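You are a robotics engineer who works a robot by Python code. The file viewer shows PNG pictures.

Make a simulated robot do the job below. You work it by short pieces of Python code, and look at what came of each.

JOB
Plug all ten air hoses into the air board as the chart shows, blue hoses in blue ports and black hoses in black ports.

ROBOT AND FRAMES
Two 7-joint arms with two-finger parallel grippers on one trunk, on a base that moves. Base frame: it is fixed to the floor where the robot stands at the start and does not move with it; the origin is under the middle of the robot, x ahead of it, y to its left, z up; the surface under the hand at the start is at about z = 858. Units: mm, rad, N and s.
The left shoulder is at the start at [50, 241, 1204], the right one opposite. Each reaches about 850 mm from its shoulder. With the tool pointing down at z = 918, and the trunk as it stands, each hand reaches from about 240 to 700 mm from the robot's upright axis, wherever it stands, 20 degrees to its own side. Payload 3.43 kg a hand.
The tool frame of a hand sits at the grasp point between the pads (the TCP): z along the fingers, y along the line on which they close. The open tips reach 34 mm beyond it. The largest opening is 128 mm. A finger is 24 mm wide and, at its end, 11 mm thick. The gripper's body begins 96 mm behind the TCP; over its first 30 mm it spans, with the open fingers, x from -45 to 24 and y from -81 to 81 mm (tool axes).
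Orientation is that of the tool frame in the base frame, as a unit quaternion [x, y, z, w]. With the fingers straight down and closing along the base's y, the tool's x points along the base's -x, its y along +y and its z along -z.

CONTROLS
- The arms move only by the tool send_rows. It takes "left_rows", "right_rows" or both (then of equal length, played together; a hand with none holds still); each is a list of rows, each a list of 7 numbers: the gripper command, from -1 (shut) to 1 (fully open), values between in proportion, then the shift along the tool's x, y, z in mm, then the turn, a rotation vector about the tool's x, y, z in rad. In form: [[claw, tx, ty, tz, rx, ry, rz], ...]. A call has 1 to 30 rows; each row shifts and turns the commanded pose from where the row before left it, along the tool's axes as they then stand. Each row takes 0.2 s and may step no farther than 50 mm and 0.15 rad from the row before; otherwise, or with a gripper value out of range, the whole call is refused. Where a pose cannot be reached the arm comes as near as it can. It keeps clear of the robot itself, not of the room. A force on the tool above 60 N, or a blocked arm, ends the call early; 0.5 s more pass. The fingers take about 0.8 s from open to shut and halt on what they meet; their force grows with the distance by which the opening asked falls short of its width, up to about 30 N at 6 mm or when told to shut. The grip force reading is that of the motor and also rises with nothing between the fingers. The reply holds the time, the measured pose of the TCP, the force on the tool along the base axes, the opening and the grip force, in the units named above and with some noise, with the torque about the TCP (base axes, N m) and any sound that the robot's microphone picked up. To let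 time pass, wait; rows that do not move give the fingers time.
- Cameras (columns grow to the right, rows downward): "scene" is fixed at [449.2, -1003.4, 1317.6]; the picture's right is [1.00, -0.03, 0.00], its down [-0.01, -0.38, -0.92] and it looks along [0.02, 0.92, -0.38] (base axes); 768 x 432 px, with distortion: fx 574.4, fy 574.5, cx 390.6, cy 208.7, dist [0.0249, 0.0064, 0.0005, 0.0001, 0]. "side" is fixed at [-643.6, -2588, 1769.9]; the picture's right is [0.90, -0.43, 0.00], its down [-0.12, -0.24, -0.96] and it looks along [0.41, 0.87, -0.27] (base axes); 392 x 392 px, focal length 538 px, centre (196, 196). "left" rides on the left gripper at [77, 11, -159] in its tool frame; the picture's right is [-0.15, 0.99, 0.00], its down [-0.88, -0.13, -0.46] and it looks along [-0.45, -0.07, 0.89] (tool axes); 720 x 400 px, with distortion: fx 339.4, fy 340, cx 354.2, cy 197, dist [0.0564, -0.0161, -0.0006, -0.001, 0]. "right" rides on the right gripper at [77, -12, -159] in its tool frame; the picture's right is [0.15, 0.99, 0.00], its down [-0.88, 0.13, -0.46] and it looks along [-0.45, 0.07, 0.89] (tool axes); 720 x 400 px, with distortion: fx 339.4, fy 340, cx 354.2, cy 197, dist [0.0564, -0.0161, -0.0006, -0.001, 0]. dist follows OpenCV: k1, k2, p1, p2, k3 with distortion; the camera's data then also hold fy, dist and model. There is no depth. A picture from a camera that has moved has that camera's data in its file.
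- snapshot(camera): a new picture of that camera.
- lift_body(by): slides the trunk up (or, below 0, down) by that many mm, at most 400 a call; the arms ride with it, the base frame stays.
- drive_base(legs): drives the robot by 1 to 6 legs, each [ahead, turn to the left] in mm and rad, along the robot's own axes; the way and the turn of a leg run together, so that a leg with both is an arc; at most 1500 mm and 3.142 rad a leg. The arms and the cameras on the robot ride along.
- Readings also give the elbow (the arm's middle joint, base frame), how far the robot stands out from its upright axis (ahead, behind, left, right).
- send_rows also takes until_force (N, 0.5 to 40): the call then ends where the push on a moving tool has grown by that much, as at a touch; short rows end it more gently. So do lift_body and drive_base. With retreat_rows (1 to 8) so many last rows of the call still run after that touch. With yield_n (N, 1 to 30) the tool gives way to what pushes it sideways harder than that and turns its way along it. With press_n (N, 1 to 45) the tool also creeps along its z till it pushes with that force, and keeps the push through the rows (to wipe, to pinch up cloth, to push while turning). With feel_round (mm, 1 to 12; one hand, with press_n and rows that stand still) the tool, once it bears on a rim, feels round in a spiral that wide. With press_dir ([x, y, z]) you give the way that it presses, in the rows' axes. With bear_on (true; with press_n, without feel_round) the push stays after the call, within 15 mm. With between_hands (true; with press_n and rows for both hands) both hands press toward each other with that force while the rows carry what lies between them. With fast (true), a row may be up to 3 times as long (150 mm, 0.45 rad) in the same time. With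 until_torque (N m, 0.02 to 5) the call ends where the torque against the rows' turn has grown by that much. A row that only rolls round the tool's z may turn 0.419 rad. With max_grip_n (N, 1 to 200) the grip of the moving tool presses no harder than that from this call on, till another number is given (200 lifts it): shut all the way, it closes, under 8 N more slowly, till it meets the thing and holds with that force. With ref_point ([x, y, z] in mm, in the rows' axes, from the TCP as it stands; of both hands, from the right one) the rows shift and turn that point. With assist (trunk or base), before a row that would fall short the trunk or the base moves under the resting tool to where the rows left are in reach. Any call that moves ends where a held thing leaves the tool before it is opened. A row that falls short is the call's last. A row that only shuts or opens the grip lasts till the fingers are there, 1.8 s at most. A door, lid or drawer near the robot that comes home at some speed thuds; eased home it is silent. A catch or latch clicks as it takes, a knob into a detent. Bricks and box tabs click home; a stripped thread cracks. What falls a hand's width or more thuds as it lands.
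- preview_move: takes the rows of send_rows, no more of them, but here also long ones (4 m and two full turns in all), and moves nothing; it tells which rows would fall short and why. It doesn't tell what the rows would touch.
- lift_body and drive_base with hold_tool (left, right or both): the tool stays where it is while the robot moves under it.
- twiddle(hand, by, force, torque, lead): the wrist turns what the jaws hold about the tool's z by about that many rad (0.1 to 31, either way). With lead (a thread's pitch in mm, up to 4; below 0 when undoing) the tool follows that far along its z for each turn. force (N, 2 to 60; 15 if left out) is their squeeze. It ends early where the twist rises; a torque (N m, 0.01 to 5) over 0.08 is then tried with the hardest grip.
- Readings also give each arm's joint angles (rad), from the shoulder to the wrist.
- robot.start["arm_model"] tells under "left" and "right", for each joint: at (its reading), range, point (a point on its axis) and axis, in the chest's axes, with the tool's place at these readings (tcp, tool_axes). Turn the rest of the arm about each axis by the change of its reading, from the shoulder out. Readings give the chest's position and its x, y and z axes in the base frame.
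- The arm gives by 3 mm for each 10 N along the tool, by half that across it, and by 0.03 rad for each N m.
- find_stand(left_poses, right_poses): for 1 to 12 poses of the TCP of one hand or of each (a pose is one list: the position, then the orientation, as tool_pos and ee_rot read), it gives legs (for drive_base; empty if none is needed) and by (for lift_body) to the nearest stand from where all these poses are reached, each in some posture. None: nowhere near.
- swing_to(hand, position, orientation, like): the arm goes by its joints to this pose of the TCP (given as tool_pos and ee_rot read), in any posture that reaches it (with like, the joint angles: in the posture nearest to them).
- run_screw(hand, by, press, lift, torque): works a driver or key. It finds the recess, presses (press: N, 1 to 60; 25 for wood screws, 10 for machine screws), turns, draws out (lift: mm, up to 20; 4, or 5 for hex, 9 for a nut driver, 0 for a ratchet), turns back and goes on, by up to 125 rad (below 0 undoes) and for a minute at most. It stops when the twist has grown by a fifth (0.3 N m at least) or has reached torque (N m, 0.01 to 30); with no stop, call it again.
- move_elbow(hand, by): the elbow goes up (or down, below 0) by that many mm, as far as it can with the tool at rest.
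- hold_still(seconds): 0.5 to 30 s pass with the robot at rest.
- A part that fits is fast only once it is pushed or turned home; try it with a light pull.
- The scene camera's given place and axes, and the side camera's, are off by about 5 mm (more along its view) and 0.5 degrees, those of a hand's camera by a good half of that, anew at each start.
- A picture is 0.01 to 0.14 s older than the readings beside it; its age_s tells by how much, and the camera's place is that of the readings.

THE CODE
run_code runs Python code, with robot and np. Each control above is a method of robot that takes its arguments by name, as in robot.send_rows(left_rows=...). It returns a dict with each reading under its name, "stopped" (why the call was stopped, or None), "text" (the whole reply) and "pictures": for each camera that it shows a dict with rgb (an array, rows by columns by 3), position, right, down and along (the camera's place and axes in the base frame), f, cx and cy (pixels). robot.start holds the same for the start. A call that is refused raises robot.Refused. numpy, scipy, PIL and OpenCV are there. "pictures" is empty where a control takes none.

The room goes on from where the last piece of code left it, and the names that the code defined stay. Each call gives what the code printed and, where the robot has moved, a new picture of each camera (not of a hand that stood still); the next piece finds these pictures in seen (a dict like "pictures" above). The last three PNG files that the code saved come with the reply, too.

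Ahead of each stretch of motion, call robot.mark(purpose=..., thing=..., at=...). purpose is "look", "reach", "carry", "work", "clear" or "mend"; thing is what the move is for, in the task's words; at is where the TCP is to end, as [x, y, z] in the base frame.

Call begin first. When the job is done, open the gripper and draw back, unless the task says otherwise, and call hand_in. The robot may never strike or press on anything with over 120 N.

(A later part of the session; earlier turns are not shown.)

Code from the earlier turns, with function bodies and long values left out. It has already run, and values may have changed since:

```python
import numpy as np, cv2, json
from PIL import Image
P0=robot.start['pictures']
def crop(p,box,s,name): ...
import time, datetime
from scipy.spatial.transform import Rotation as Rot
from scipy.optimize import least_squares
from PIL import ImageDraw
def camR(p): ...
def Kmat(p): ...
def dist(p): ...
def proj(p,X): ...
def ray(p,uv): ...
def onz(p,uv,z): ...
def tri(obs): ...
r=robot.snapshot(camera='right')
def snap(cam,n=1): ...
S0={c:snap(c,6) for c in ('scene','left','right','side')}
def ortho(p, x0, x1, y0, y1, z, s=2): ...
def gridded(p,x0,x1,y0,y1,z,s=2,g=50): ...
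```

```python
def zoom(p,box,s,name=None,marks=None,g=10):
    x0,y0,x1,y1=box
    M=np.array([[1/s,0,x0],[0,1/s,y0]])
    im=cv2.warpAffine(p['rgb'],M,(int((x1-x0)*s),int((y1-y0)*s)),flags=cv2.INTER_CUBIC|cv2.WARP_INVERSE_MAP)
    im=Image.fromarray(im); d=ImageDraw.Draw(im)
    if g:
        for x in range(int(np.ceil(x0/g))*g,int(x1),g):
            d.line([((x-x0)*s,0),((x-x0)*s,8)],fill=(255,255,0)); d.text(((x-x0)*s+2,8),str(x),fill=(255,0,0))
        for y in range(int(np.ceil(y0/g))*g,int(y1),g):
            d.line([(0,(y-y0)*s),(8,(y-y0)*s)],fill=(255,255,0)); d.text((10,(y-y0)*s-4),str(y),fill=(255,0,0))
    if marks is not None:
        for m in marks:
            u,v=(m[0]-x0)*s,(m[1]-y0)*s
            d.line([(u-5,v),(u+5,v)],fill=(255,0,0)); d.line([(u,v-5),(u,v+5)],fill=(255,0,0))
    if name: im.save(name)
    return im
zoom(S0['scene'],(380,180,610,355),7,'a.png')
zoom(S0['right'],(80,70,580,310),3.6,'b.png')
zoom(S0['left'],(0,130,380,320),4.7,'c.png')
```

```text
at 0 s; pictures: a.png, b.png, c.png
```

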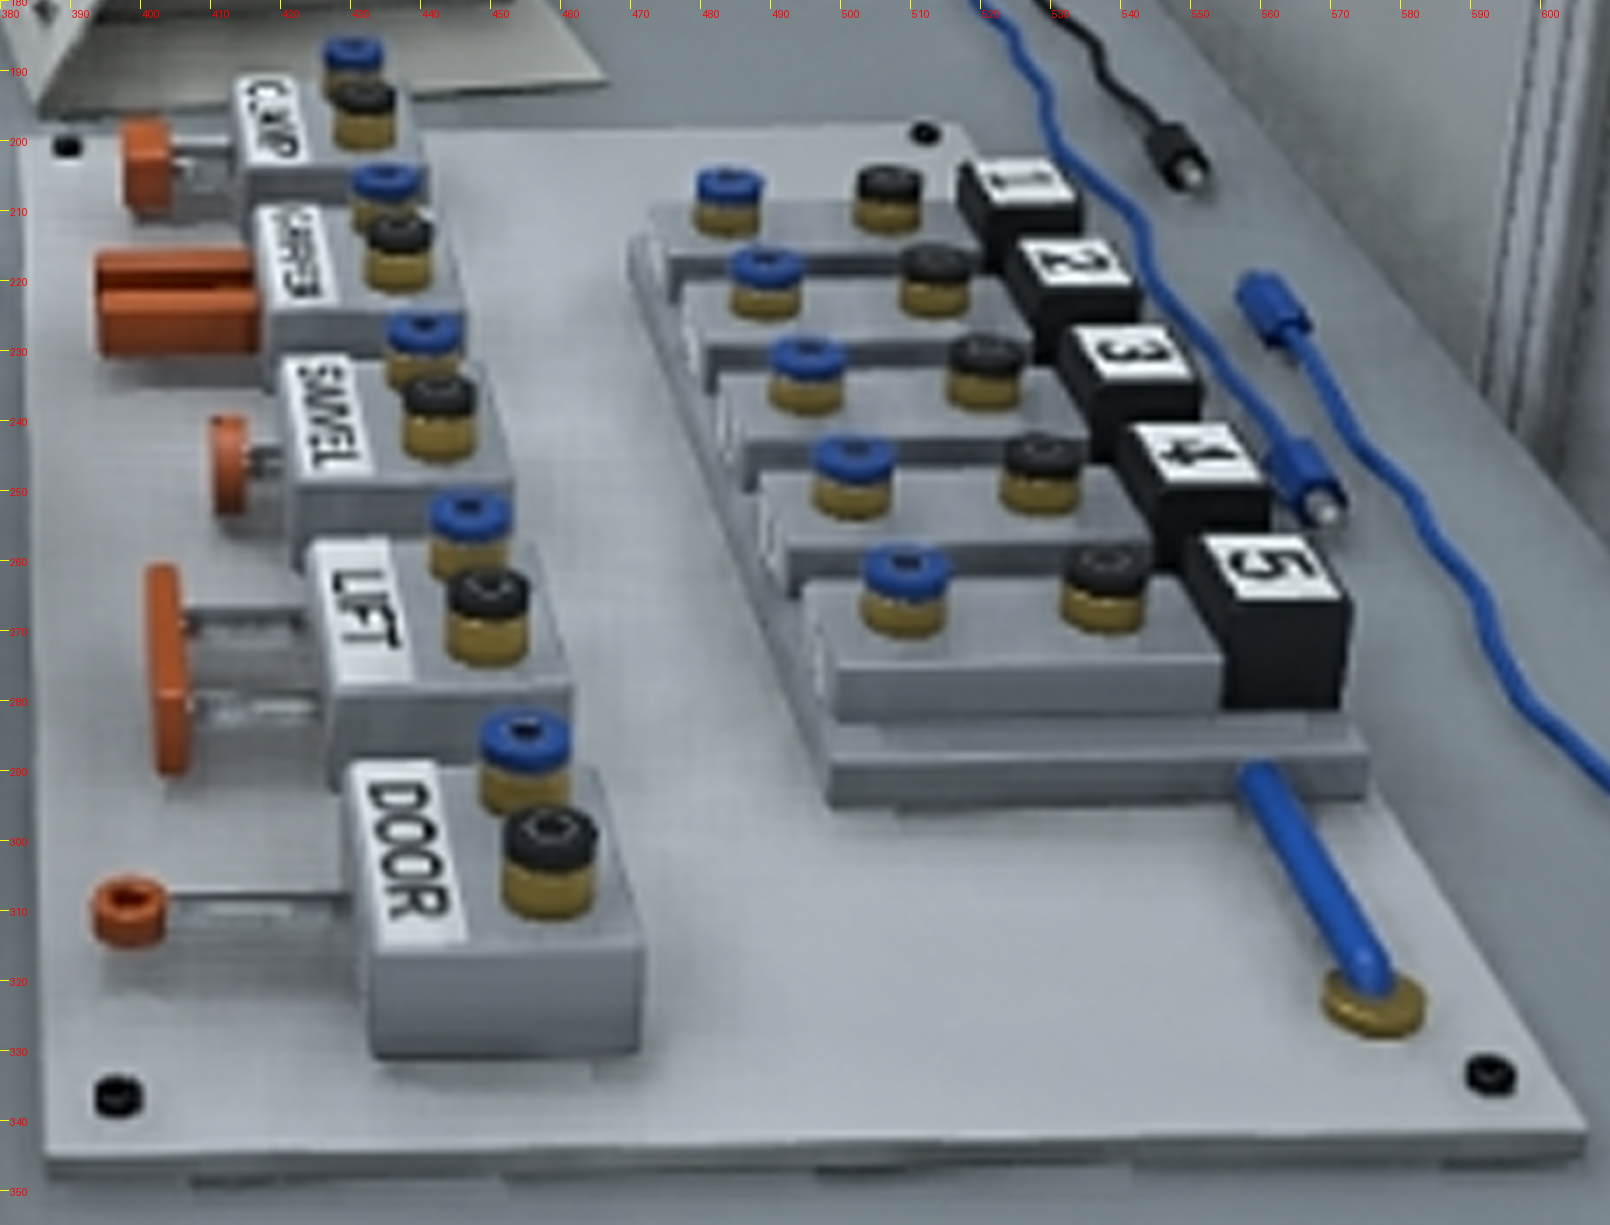

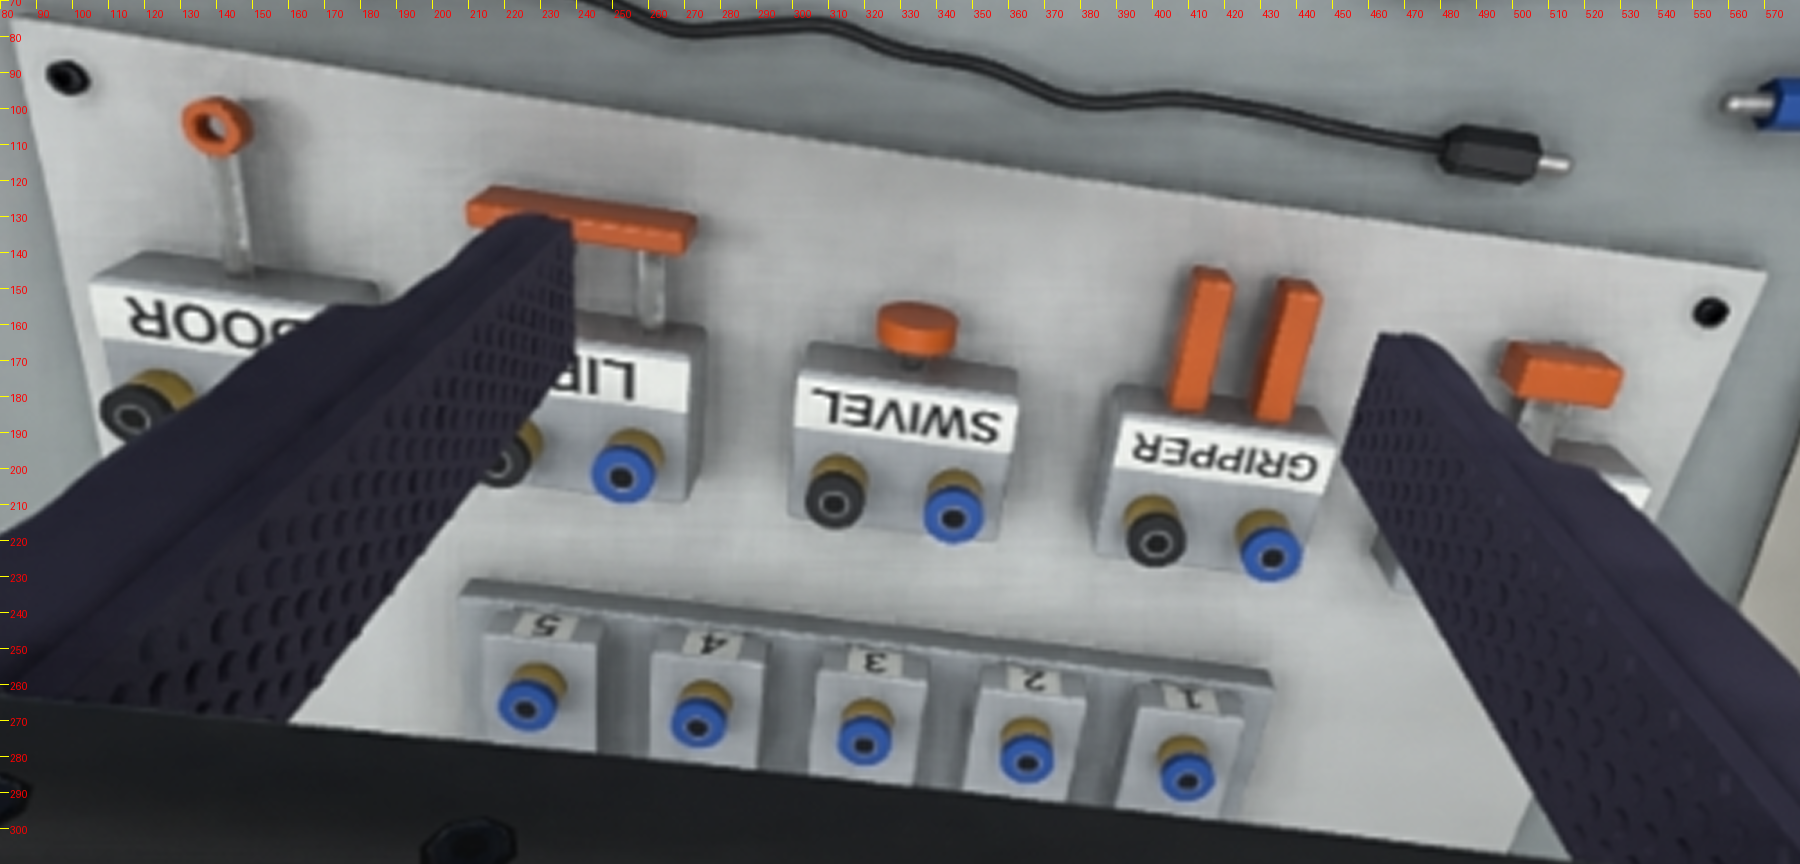

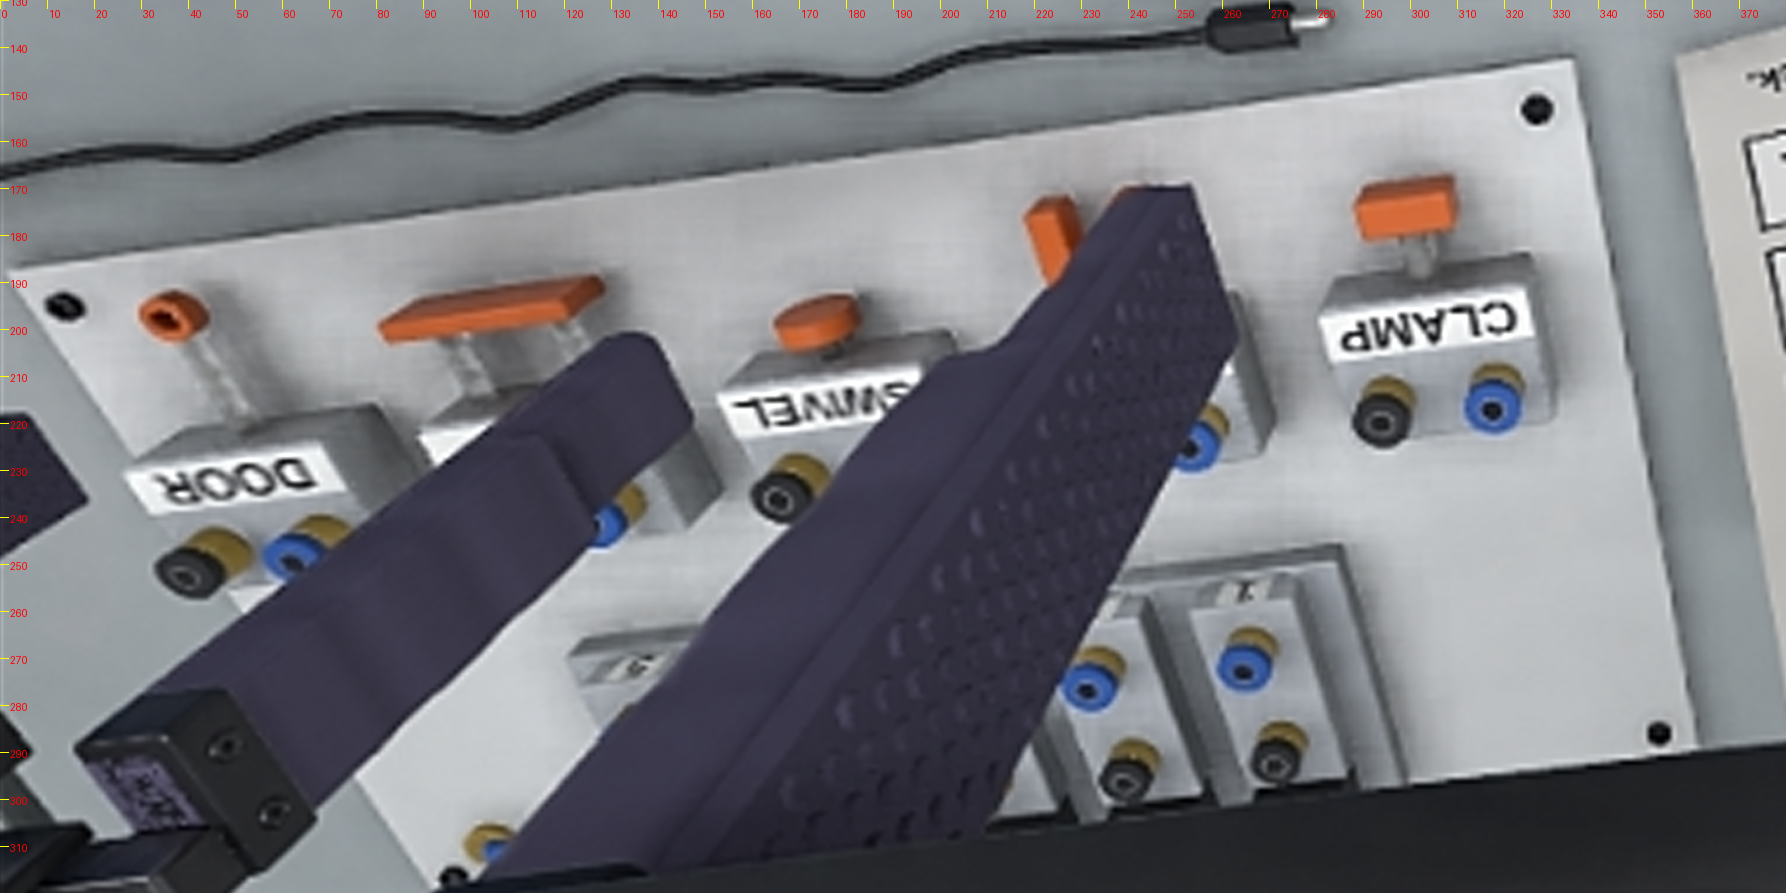

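```python
def zs(pts,x0,y0,s): return {k:np.array([x0+v[0]/s,y0+v[1]/s]) for k,v in pts.items()}
obs0={}
obs0['scene']=zs(dict(CLb=(353,48),CLk=(366,92),GRb=(386,175),GRk=(400,224),SWb=(424,323),SWk=(440,386),LIb=(470,504),LIk=(489,585),DOb=(526,731),DOk=(551,826),
  V1b=(729,179),V1k=(890,177),V2b=(767,260),V2k=(936,256),V3b=(808,351),V3k=(987,348),V4b=(855,451),V4k=(1043,448),V5b=(906,563),V5k=(1106,560),
  sNL=(68,145),sFL=(926,131),sNR=(118,1094),sFR=(1491,1073),cNR=(46,1156),cFR=(1588,1128)),380,180,7)
obs0['right']=zs(dict(GRb=(1272,557),GRk=(1157,543),SWb=(953,518),SWk=(834,504),LIb=(622,478),LIk=(498,463),DOk=(129,417),
  V1b=(1188,781),V2b=(1028,763),V3b=(864,745),V4b=(697,727),V5b=(525,709),sNL=(1711,312),sNR=(66,77),cNL=(1768,271)),80,70,3.6)
obs0['left']=zs(dict(CLb=(1492,410),CLk=(1381,423),GRb=(1190,448),SWk=(778,498),DOb=(292,563),DOk=(186,576),V1b=(1243,668),V1k=(1275,764),V2b=(1087,690),V2k=(1125,783),
  sNL=(1537,109),sFL=(1659,734),sNR=(63,306),cNL=(1575,59)),0,130,4.7)
names=sorted(set(k for c in obs0 for k in obs0[c]))
def adj(p,d):
    q=dict(p); R=camR(p); R2=R@Rot.from_rotvec(d[3:6]).as_matrix()
    q['position']=p['position']+R@d[:3]; q['right'],q['down'],q['along']=R2.T; return q
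X0={}
for n in names:
    o=[(S0[c],obs0[c][n]) for c in obs0 if n in obs0[c]]
    X0[n]=tri(o)[0] if len(o)>1 else onz(o[0][0],o[0][1],900 if n[0]=='V' else 864)[0]
cams=['scene','left','right']
def res(v):
    r=[];X=dict(zip(names,v[18:].reshape(-1,3)))
    for i,c in enumerate(cams):
        d=v[6*i:6*i+6]; q=adj(S0[c],d); sg=1 if c=='scene' else .6
        r+=list(d[:3]/(4*sg))+list(d[3:]/(0.007*sg))
        for n,uv in obs0[c].items(): r+=list((proj(q,X[n])[0]-uv)/0.25)
    for grp in (['CLb','CLk','GRb','GRk','SWb','SWk','LIb','LIk','DOb','DOk'],[n for n in names if n[0]=='V'],['sNL','sFL','sNR','sFR'],['cNR','cFR','cNL']):
        z=np.array([X[n][2] for n in grp]); r+=list((z-z.mean())/0.1)
    r.append((X['cNR'][2]-X['sNR'][2]+2)/1.5)
    return np.array(r)
v0=np.r_[np.zeros(18),np.array([X0[n] for n in names]).ravel()]
s=least_squares(res,v0,x_scale='jac'); print(s.cost)
for i,c in enumerate(cams): print(c,s.x[6*i:6*i+3],np.degrees(s.x[6*i+3:6*i+6]))
XB=dict(zip(names,s.x[18:].reshape(-1,3)))
for n in names: print(n,XB[n])
C0={c:adj(S0[c],s.x[6*i:6*i+6]) for i,c in enumerate(cams)}
gridded(C0['scene'],200,900,-550,650,864,1.5).save('a.png')
gridded(C0['left'],200,900,-550,650,864,1.5).save('b.png')
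gridded(C0['right'],200,900,-550,650,864,1.5).save('c.png')
```

```text
29.436047091042884
scene [-1.33 -2.09 -1.1 ] [ 0.28 -0.43  0.3 ]
left [-3.19 -1.93 -4.99] [-0.05 -0.35 -0.08]
right [1.89 2.63 6.31] [0.28 0.19 0.34]
CLb [553.37 138.26 902.76]
CLk [553.41 100.59 902.75]
DOb [ 553.58 -275.91  902.79]
DOk [ 553.5  -313.77  902.77]
GRb [553.41  35.   902.74]
GRk [553.46  -2.7  902.78]
LIb [ 553.61 -171.67  902.79]
LIk [ 553.68 -209.08  902.72]
SWb [553.44 -68.55 902.78]
SWk [ 553.35 -106.4   902.79]
V1b [647.73  28.04 902.57]
V1k [692.65  28.09 902.57]
V2b [648.08 -29.66 902.59]
V2k [692.94 -29.37 902.6 ]
V3b [648.01 -87.48 902.57]
V3k [692.76 -87.76 902.58]
V4b [ 648.02 -145.22  902.57]
V4k [ 692.69 -145.42  902.58]
V5b [ 647.85 -202.97  902.57]
V5k [ 692.67 -203.12  902.58]
cFR [ 750.18 -354.91  857.23]
cNL [452.4  181.16 857.22]
cNR [ 452.45 -355.74  857.24]
sFL [735.8  166.65 861.08]
sFR [ 735.57 -341.87  861.07]
sNL [466.69 166.42 861.07]
sNR [ 466.77 -341.06  861.05]
at 0 s; pictures: a.png, b.png, c.png
```

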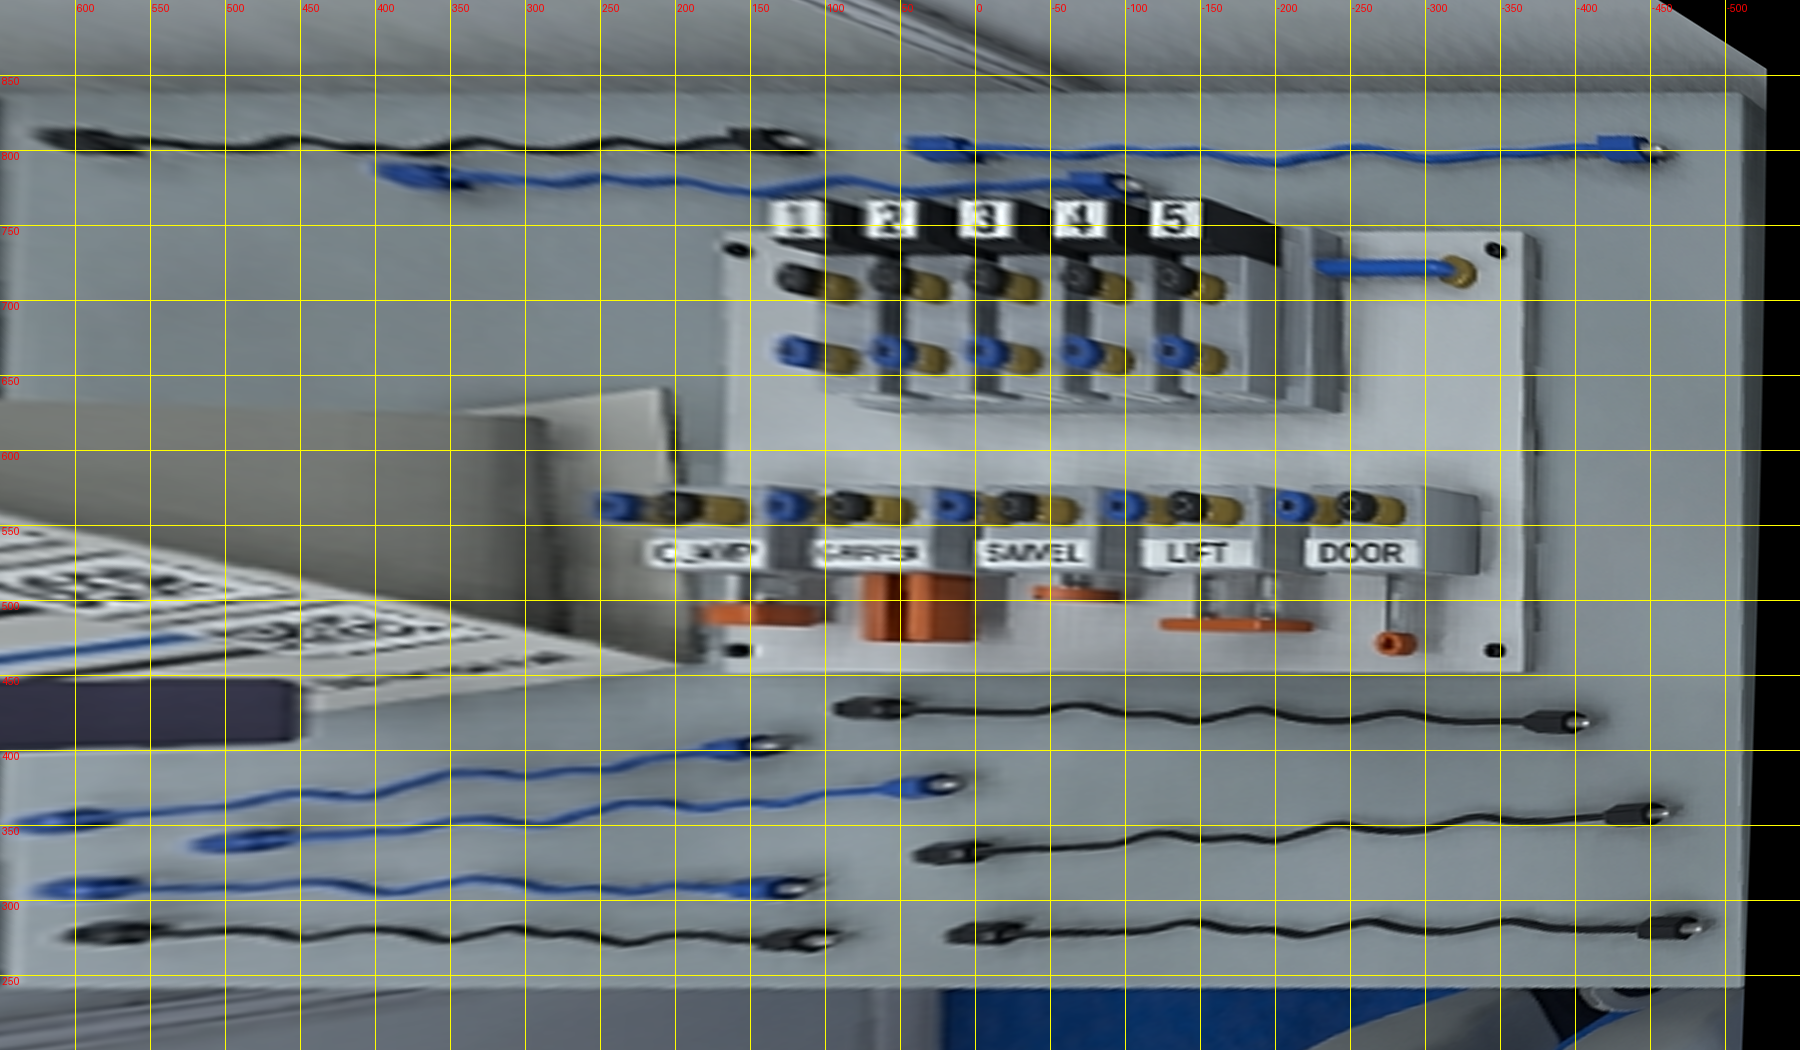

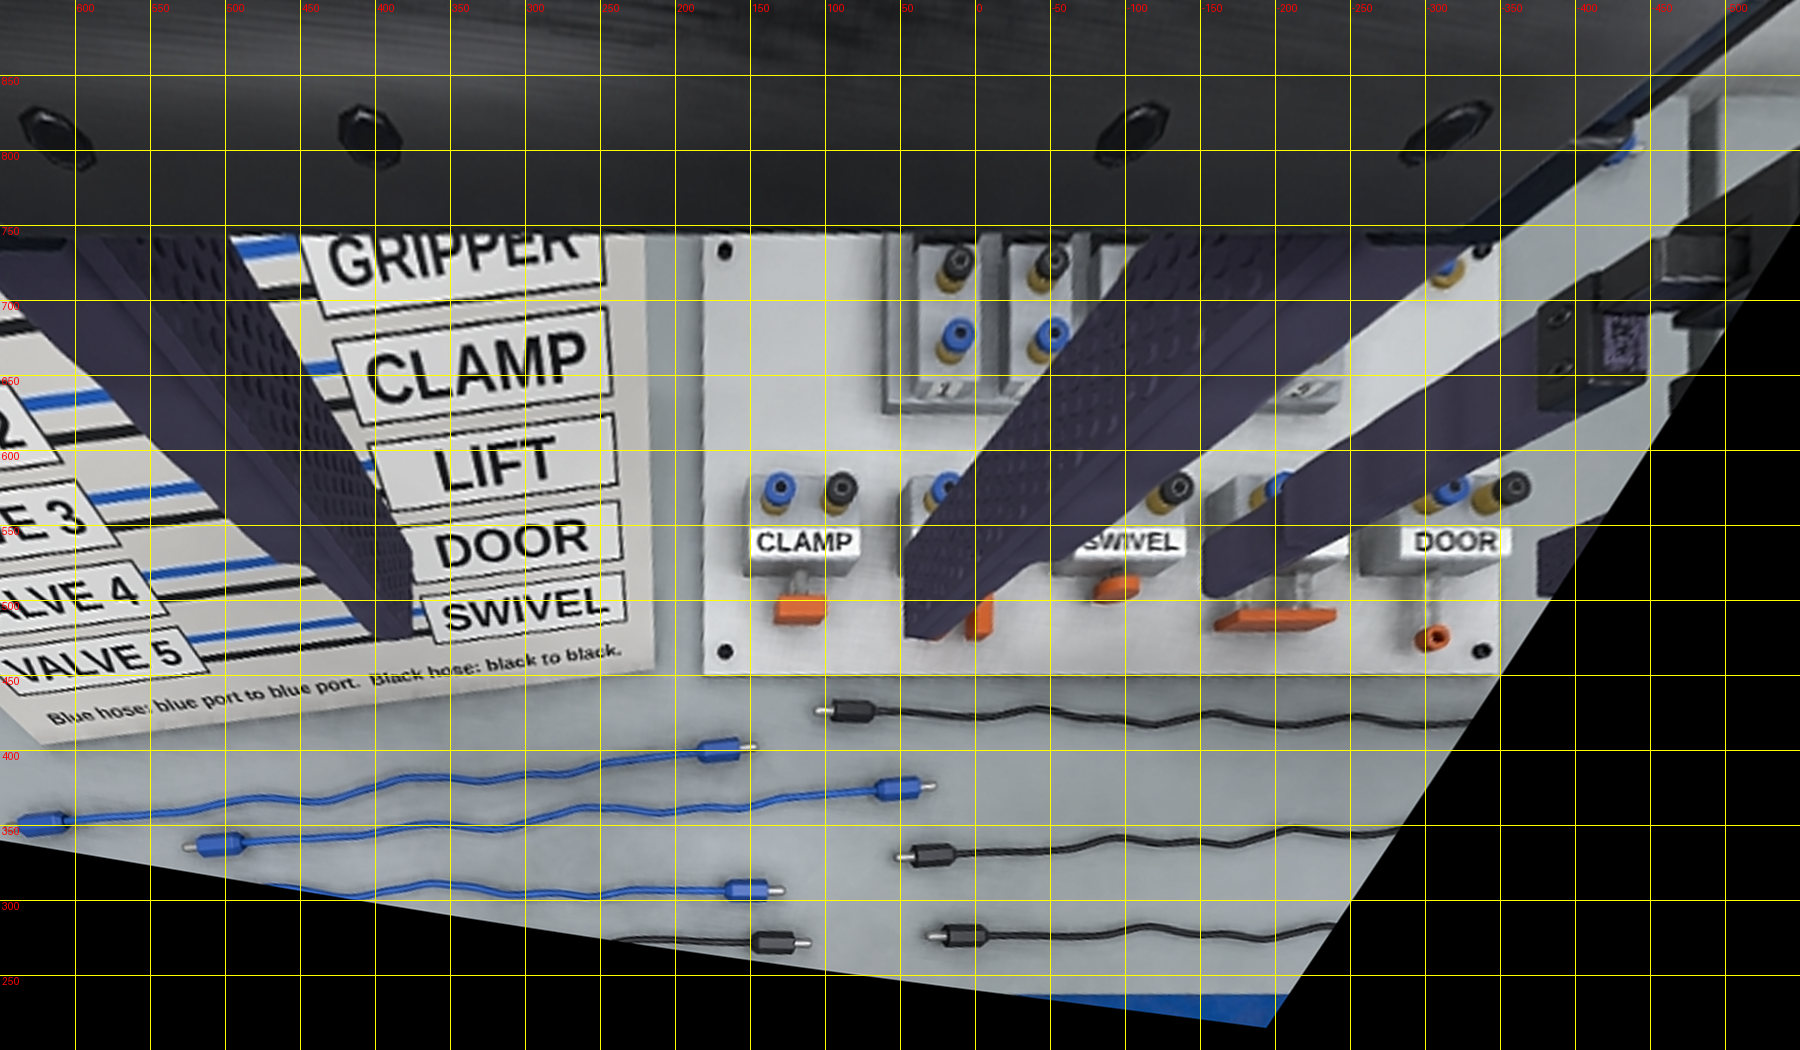

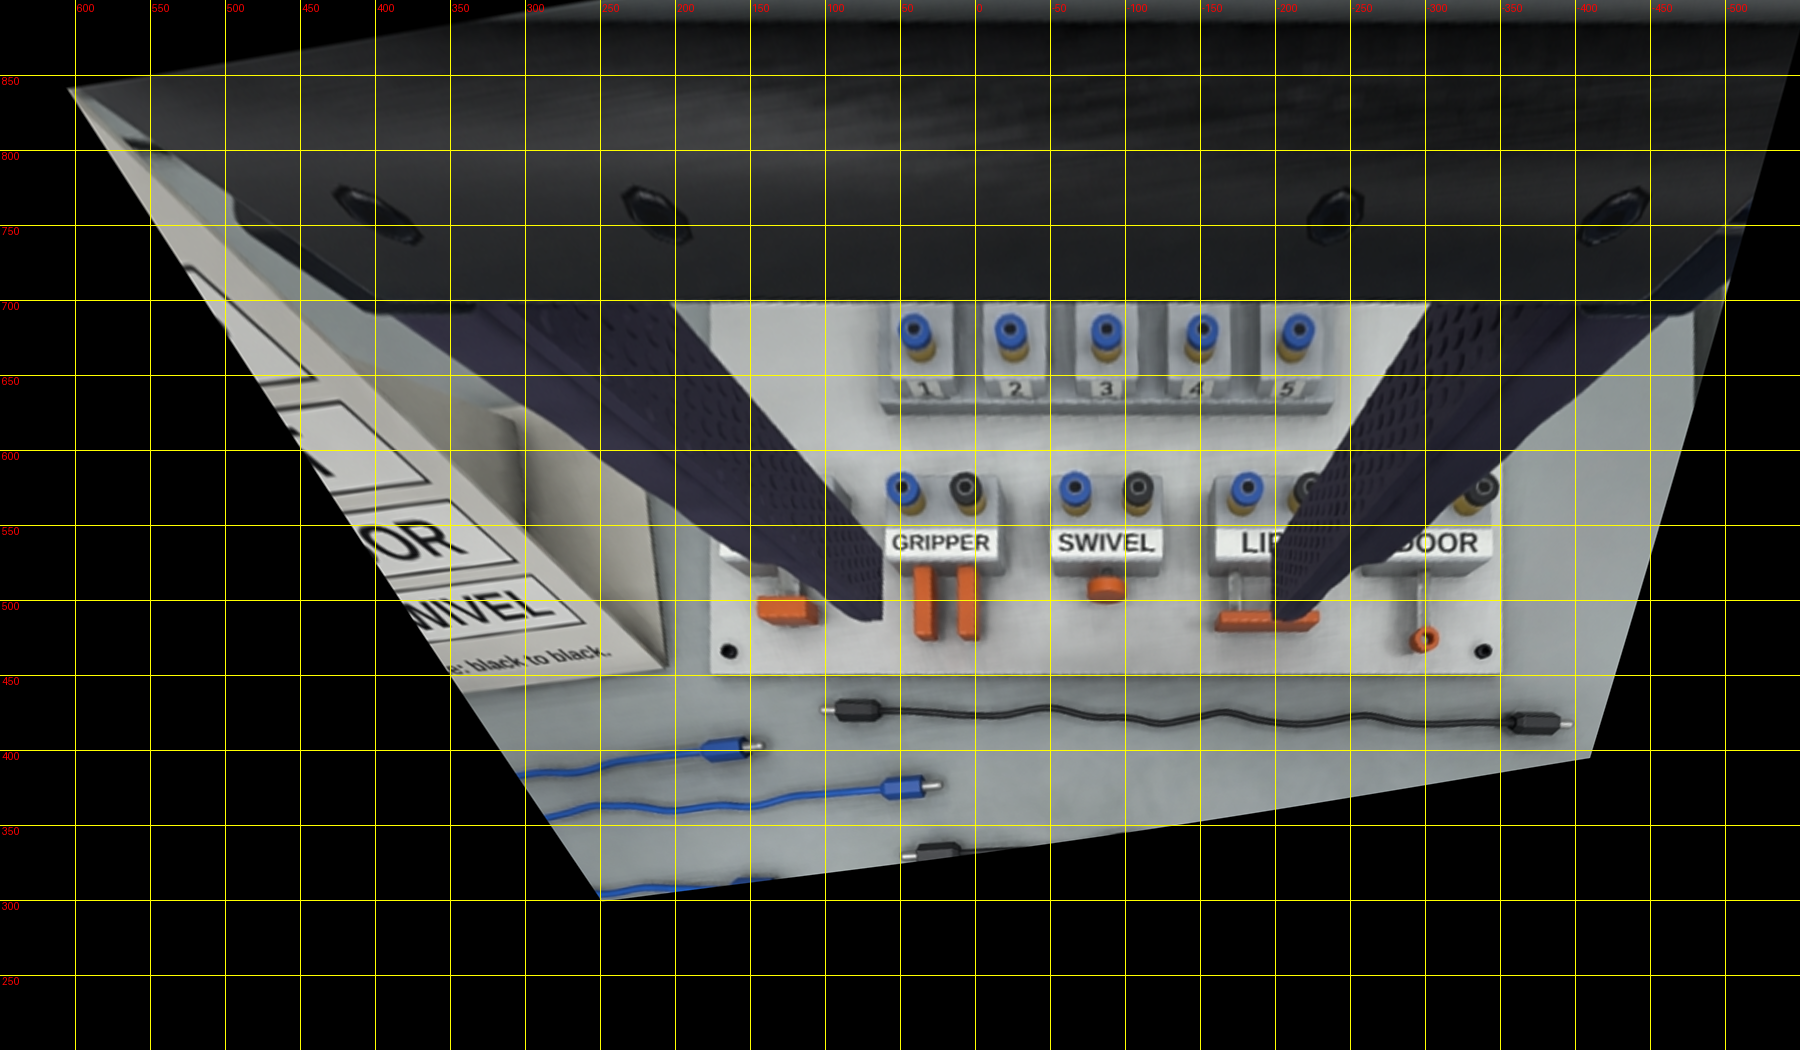

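```python
zoom(S0['side'],(40,60,300,392),4,'a.png',g=20)
zoom(S0['scene'],(0,0,420,432),3.2,'b.png',g=20)
zoom(S0['scene'],(440,0,768,432),3.2,'c.png',g=20)
```

```text
at 0 s; pictures: a.png, b.png, c.png
```

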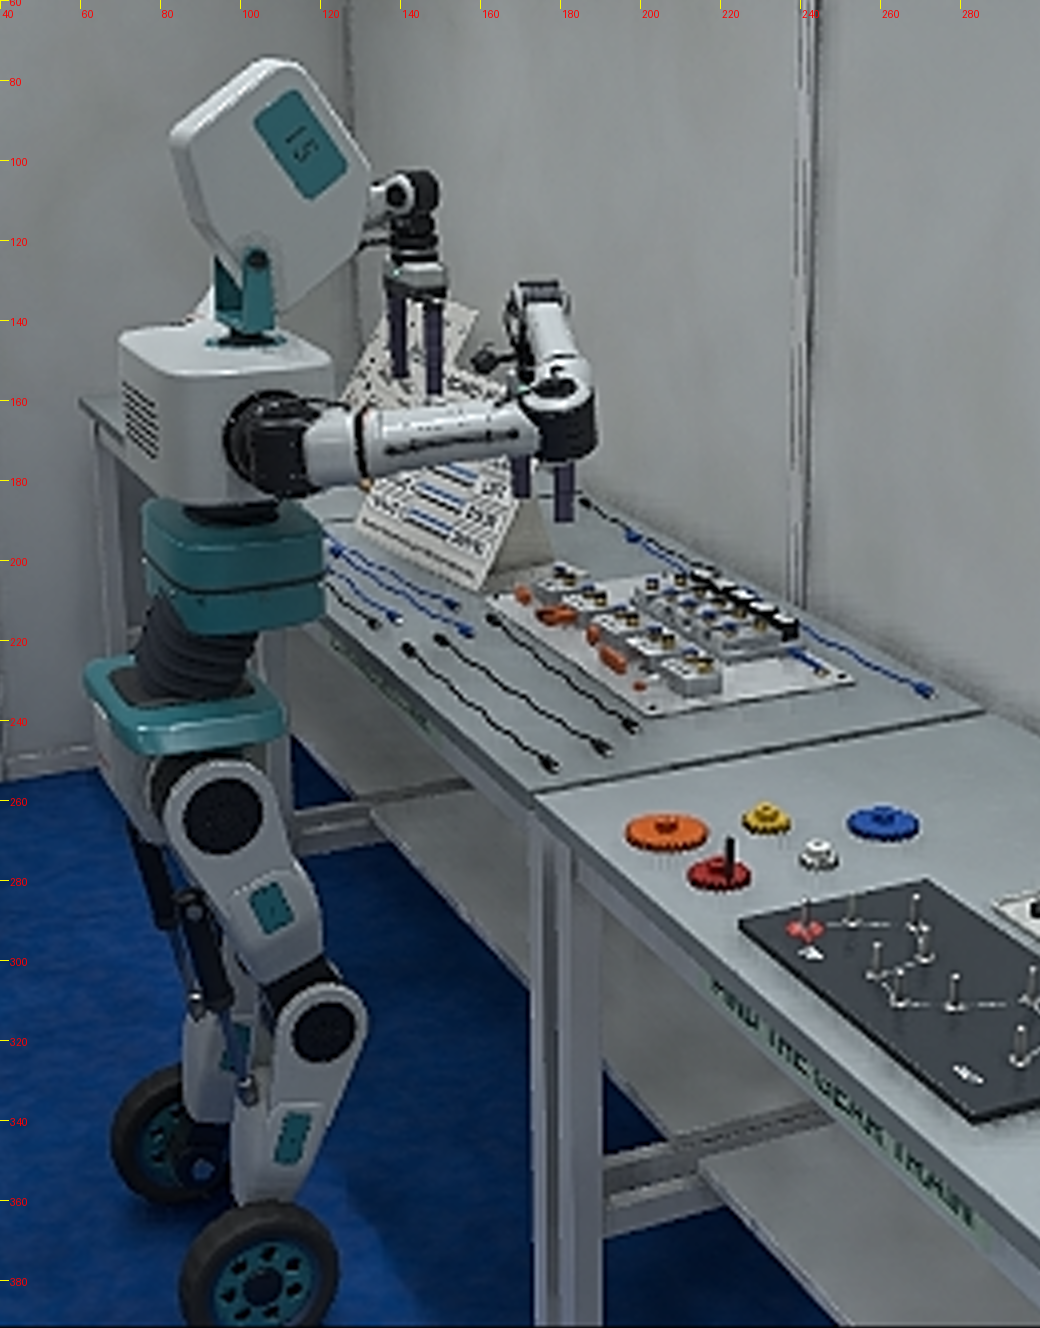

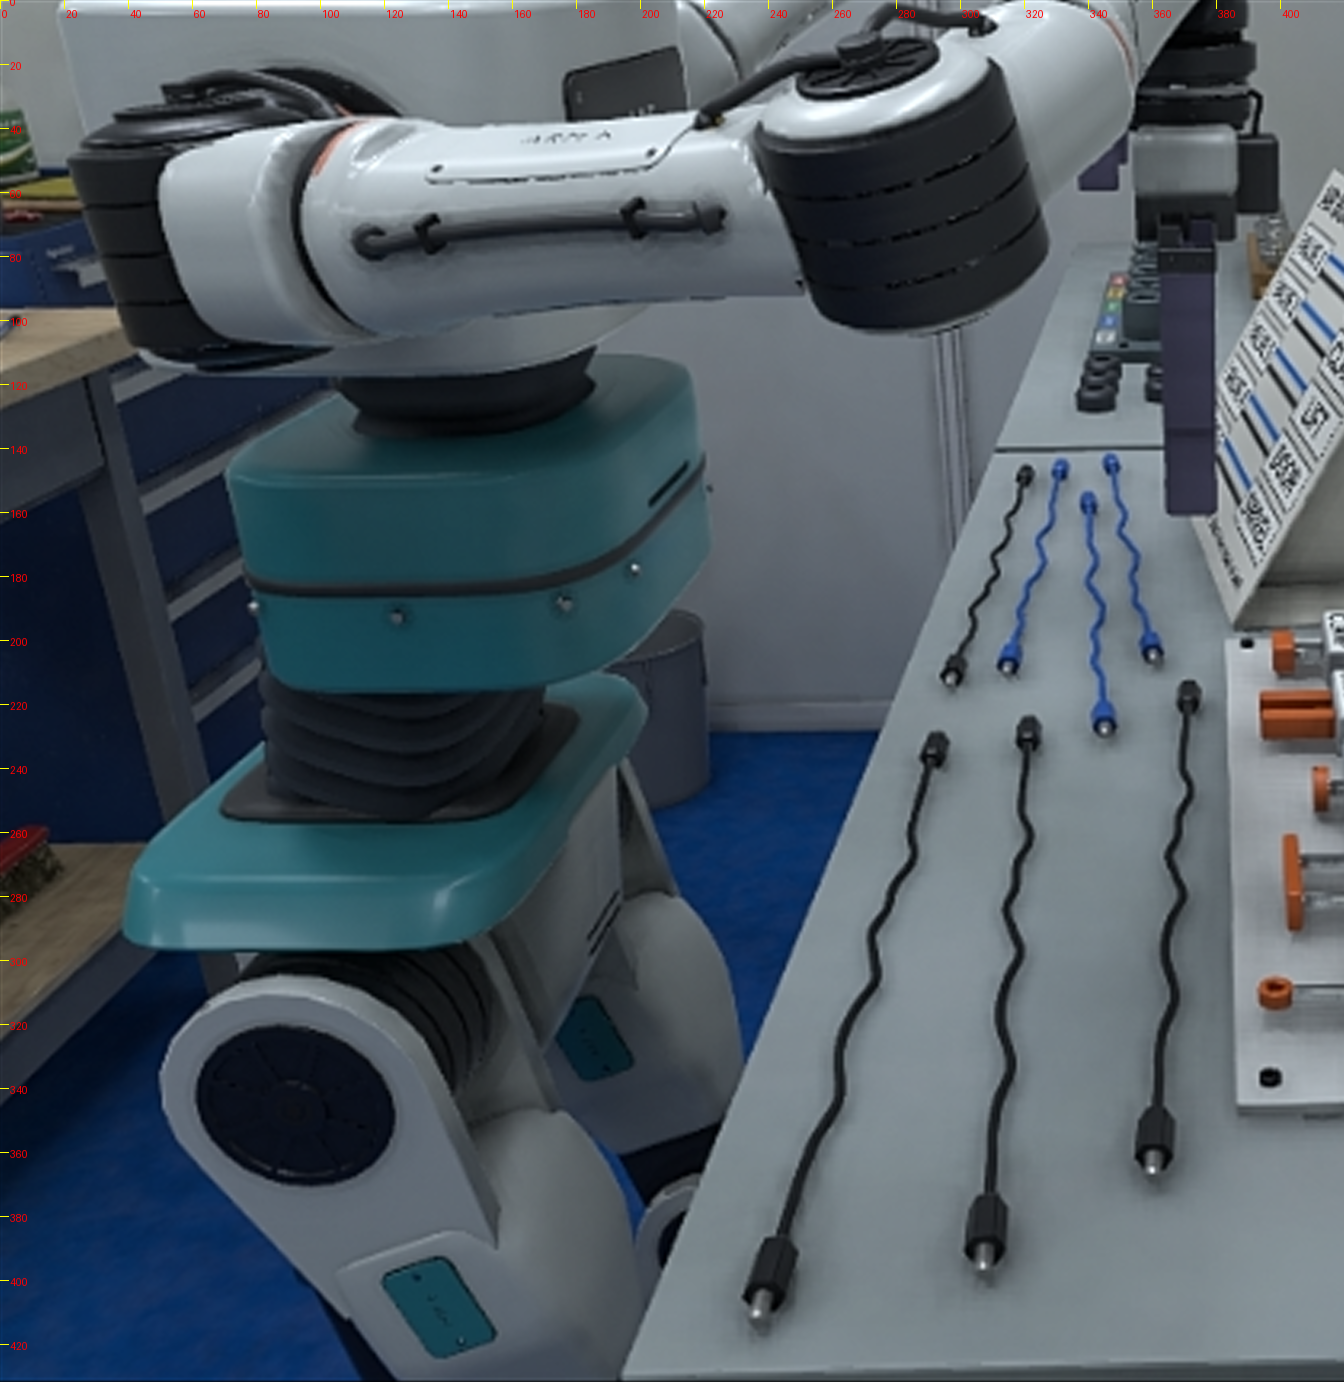

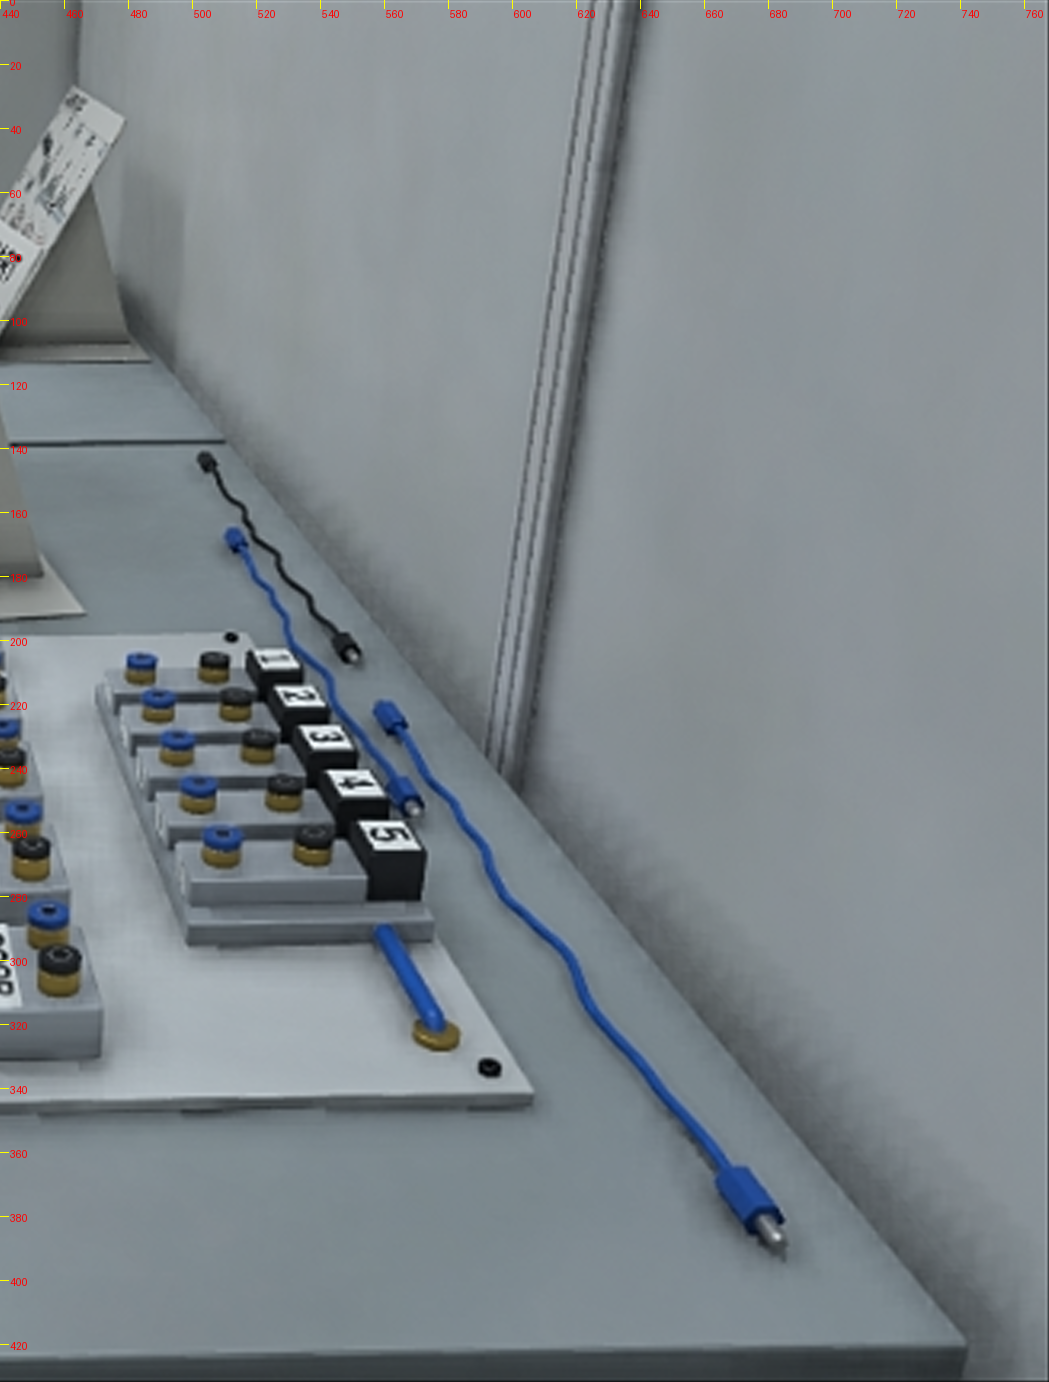

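```python
sc=C0['scene']; sd=S0['side']
def ony(p,uv,y):
    d=ray(p,uv); t=(y-p['position'][1])/d[:,1]; return p['position']+d*t[:,None]
def onx(p,uv,x):
    d=ray(p,uv); t=(x-p['position'][0])/d[:,0]; return p['position']+d*t[:,None]
# side camera adjust with board corners
sobs={'cNR':(40+647/4,60+712/4),'cFR':(40+856/4,60+677/4),'cNL':(40+487/4,60+594/4)}
for k in sobs: print(k,proj(sd,XB[k]),sobs[k])
off=np.mean([np.array(sobs[k])-proj(sd,XB[k])[0] for k in sobs],0); print(off)
sd2=dict(sd); sd2['cx']+=off[0]; sd2['cy']+=off[1]
# post: vertical line in both
def vline(p1,uv1,p2,uv2):
    d1=ray(p1,uv1)[0][:2]; d2=ray(p2,uv2)[0][:2]
    t=np.linalg.solve(np.c_[d1,-d2],p2['position'][:2]-p1['position'][:2]); return p1['position'][:2]+t[0]*d1
print('post left edge',vline(sc,(440+483/3.2,745/3.2),sd2,(40+786/4,60+590/4)),'right edge',vline(sc,(440+522/3.2,780/3.2),sd2,(40+806/4,60+600/4)))
print('knee front',ony(sd2,(40+368/4,60+1022/4),-200),ony(sd2,(40+368/4,60+1022/4),-150))
print('wheel front',ony(sd2,(40+338/4,60+1270/4),-250), 'wheel centre',ony(sd2,(40+262/4,60+1285/4),-270))
print('waist front',ony(sc,(708/3.2,500/3.2),80),ony(sc,(700/3.2,420/3.2),80),'plate',ony(sc,(645/3.2,715/3.2),170))
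print('thigh',ony(sc,(745/3.2,1060/3.2),170))
print('shelf edge',onx(sd2,[(40+372/4,60+822/4),(40+525/4,60+985/4)],270),onx(sd2,[(40+372/4,60+822/4),(40+525/4,60+985/4)],320))
print('shelf corner on y',ony(sd2,(40+372/4,60+822/4),590),ony(sd2,(40+700/4,60+1165/4),-580))
print('apron',onx(sd2,[(40+530/4,60+840/4)],245))
# chart
print('chart bottom R',tri([(sc,(380+38/7,180+112/7)),(C0['left'],(1677/4.7,130+60/4.7))]))
print('chart top R',tri([(sc,(360+377/4,20+228/4)),(sd2,(40+530/4,60+410/4))]))
print('chart bl',onz(C0['left'],[(720-160/2.5,400-850/2.5)],855))
print('chart back foot',onz(sc,(380+607/7,180+80/7),852))
for y in (230,240,250): print('top R on y',ony(sc,(360+377/4,20+228/4),y))
print('top L',ony(sc,(360+230/4,20+133/4),645))
zoom(S0['right'],(440,20,640,130),8,'a.png')
zoom(S0['left'],(160,0,340,125),8,'b.png')
zoom(S0['scene'],(220,335,380,425),10,'c.png')
```

```text
cNR [[203.9  238.08]] (201.75, 238.0)
cFR [[255.95 229.48]] (254.0, 229.25)
cNL [[163.02 209.01]] (161.75, 208.5)
[-1.79 -0.27]
post left edge [861.96  24.95] right edge [870.88 -17.83]
knee front [[ 130.67 -200.    433.26]] [[ 146.88 -150.    405.27]]
wheel front [[  62.67 -250.    119.51]] wheel centre [[ -42.79 -270.    140.99]]
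waist front [[138.1   80.   993.36]] [[ 139.32   80.   1043.16]] plate [[ 51.1  170.   812.61]]
thigh [[ 88.74 170.   530.49]]
shelf edge [[ 270.    178.89  538.1 ]
 [ 270.   -389.68  543.3 ]] [[ 320.    330.31  470.69]
 [ 320.   -269.37  476.17]]
shelf corner on y [[405.75 590.   355.07]] [[ 413.16 -580.    364.55]]
apron [[ 245.   -470.34  770.38]]
chart bottom R (array([458.46, 214.11, 854.32]), [array([ 0.2, -0.1]), array([-0.1, -0.3])])
chart top R (array([ 630.62,  424.66, 1075.09]), [array([-0.9,  3.7]), array([ 0.2, -1.5])])
chart bl [[405.87 626.61 855.  ]]
chart back foot [[646.95 241.71 852.  ]]
top R on y [[ 607.35  230.   1116.22]]
top R on y [[ 608.65  240.   1114.57]]
top R on y [[ 609.94  250.   1112.92]]
top L [[ 555.92  645.   1114.25]]
at 0 s; pictures: a.png, b.png, c.png
```

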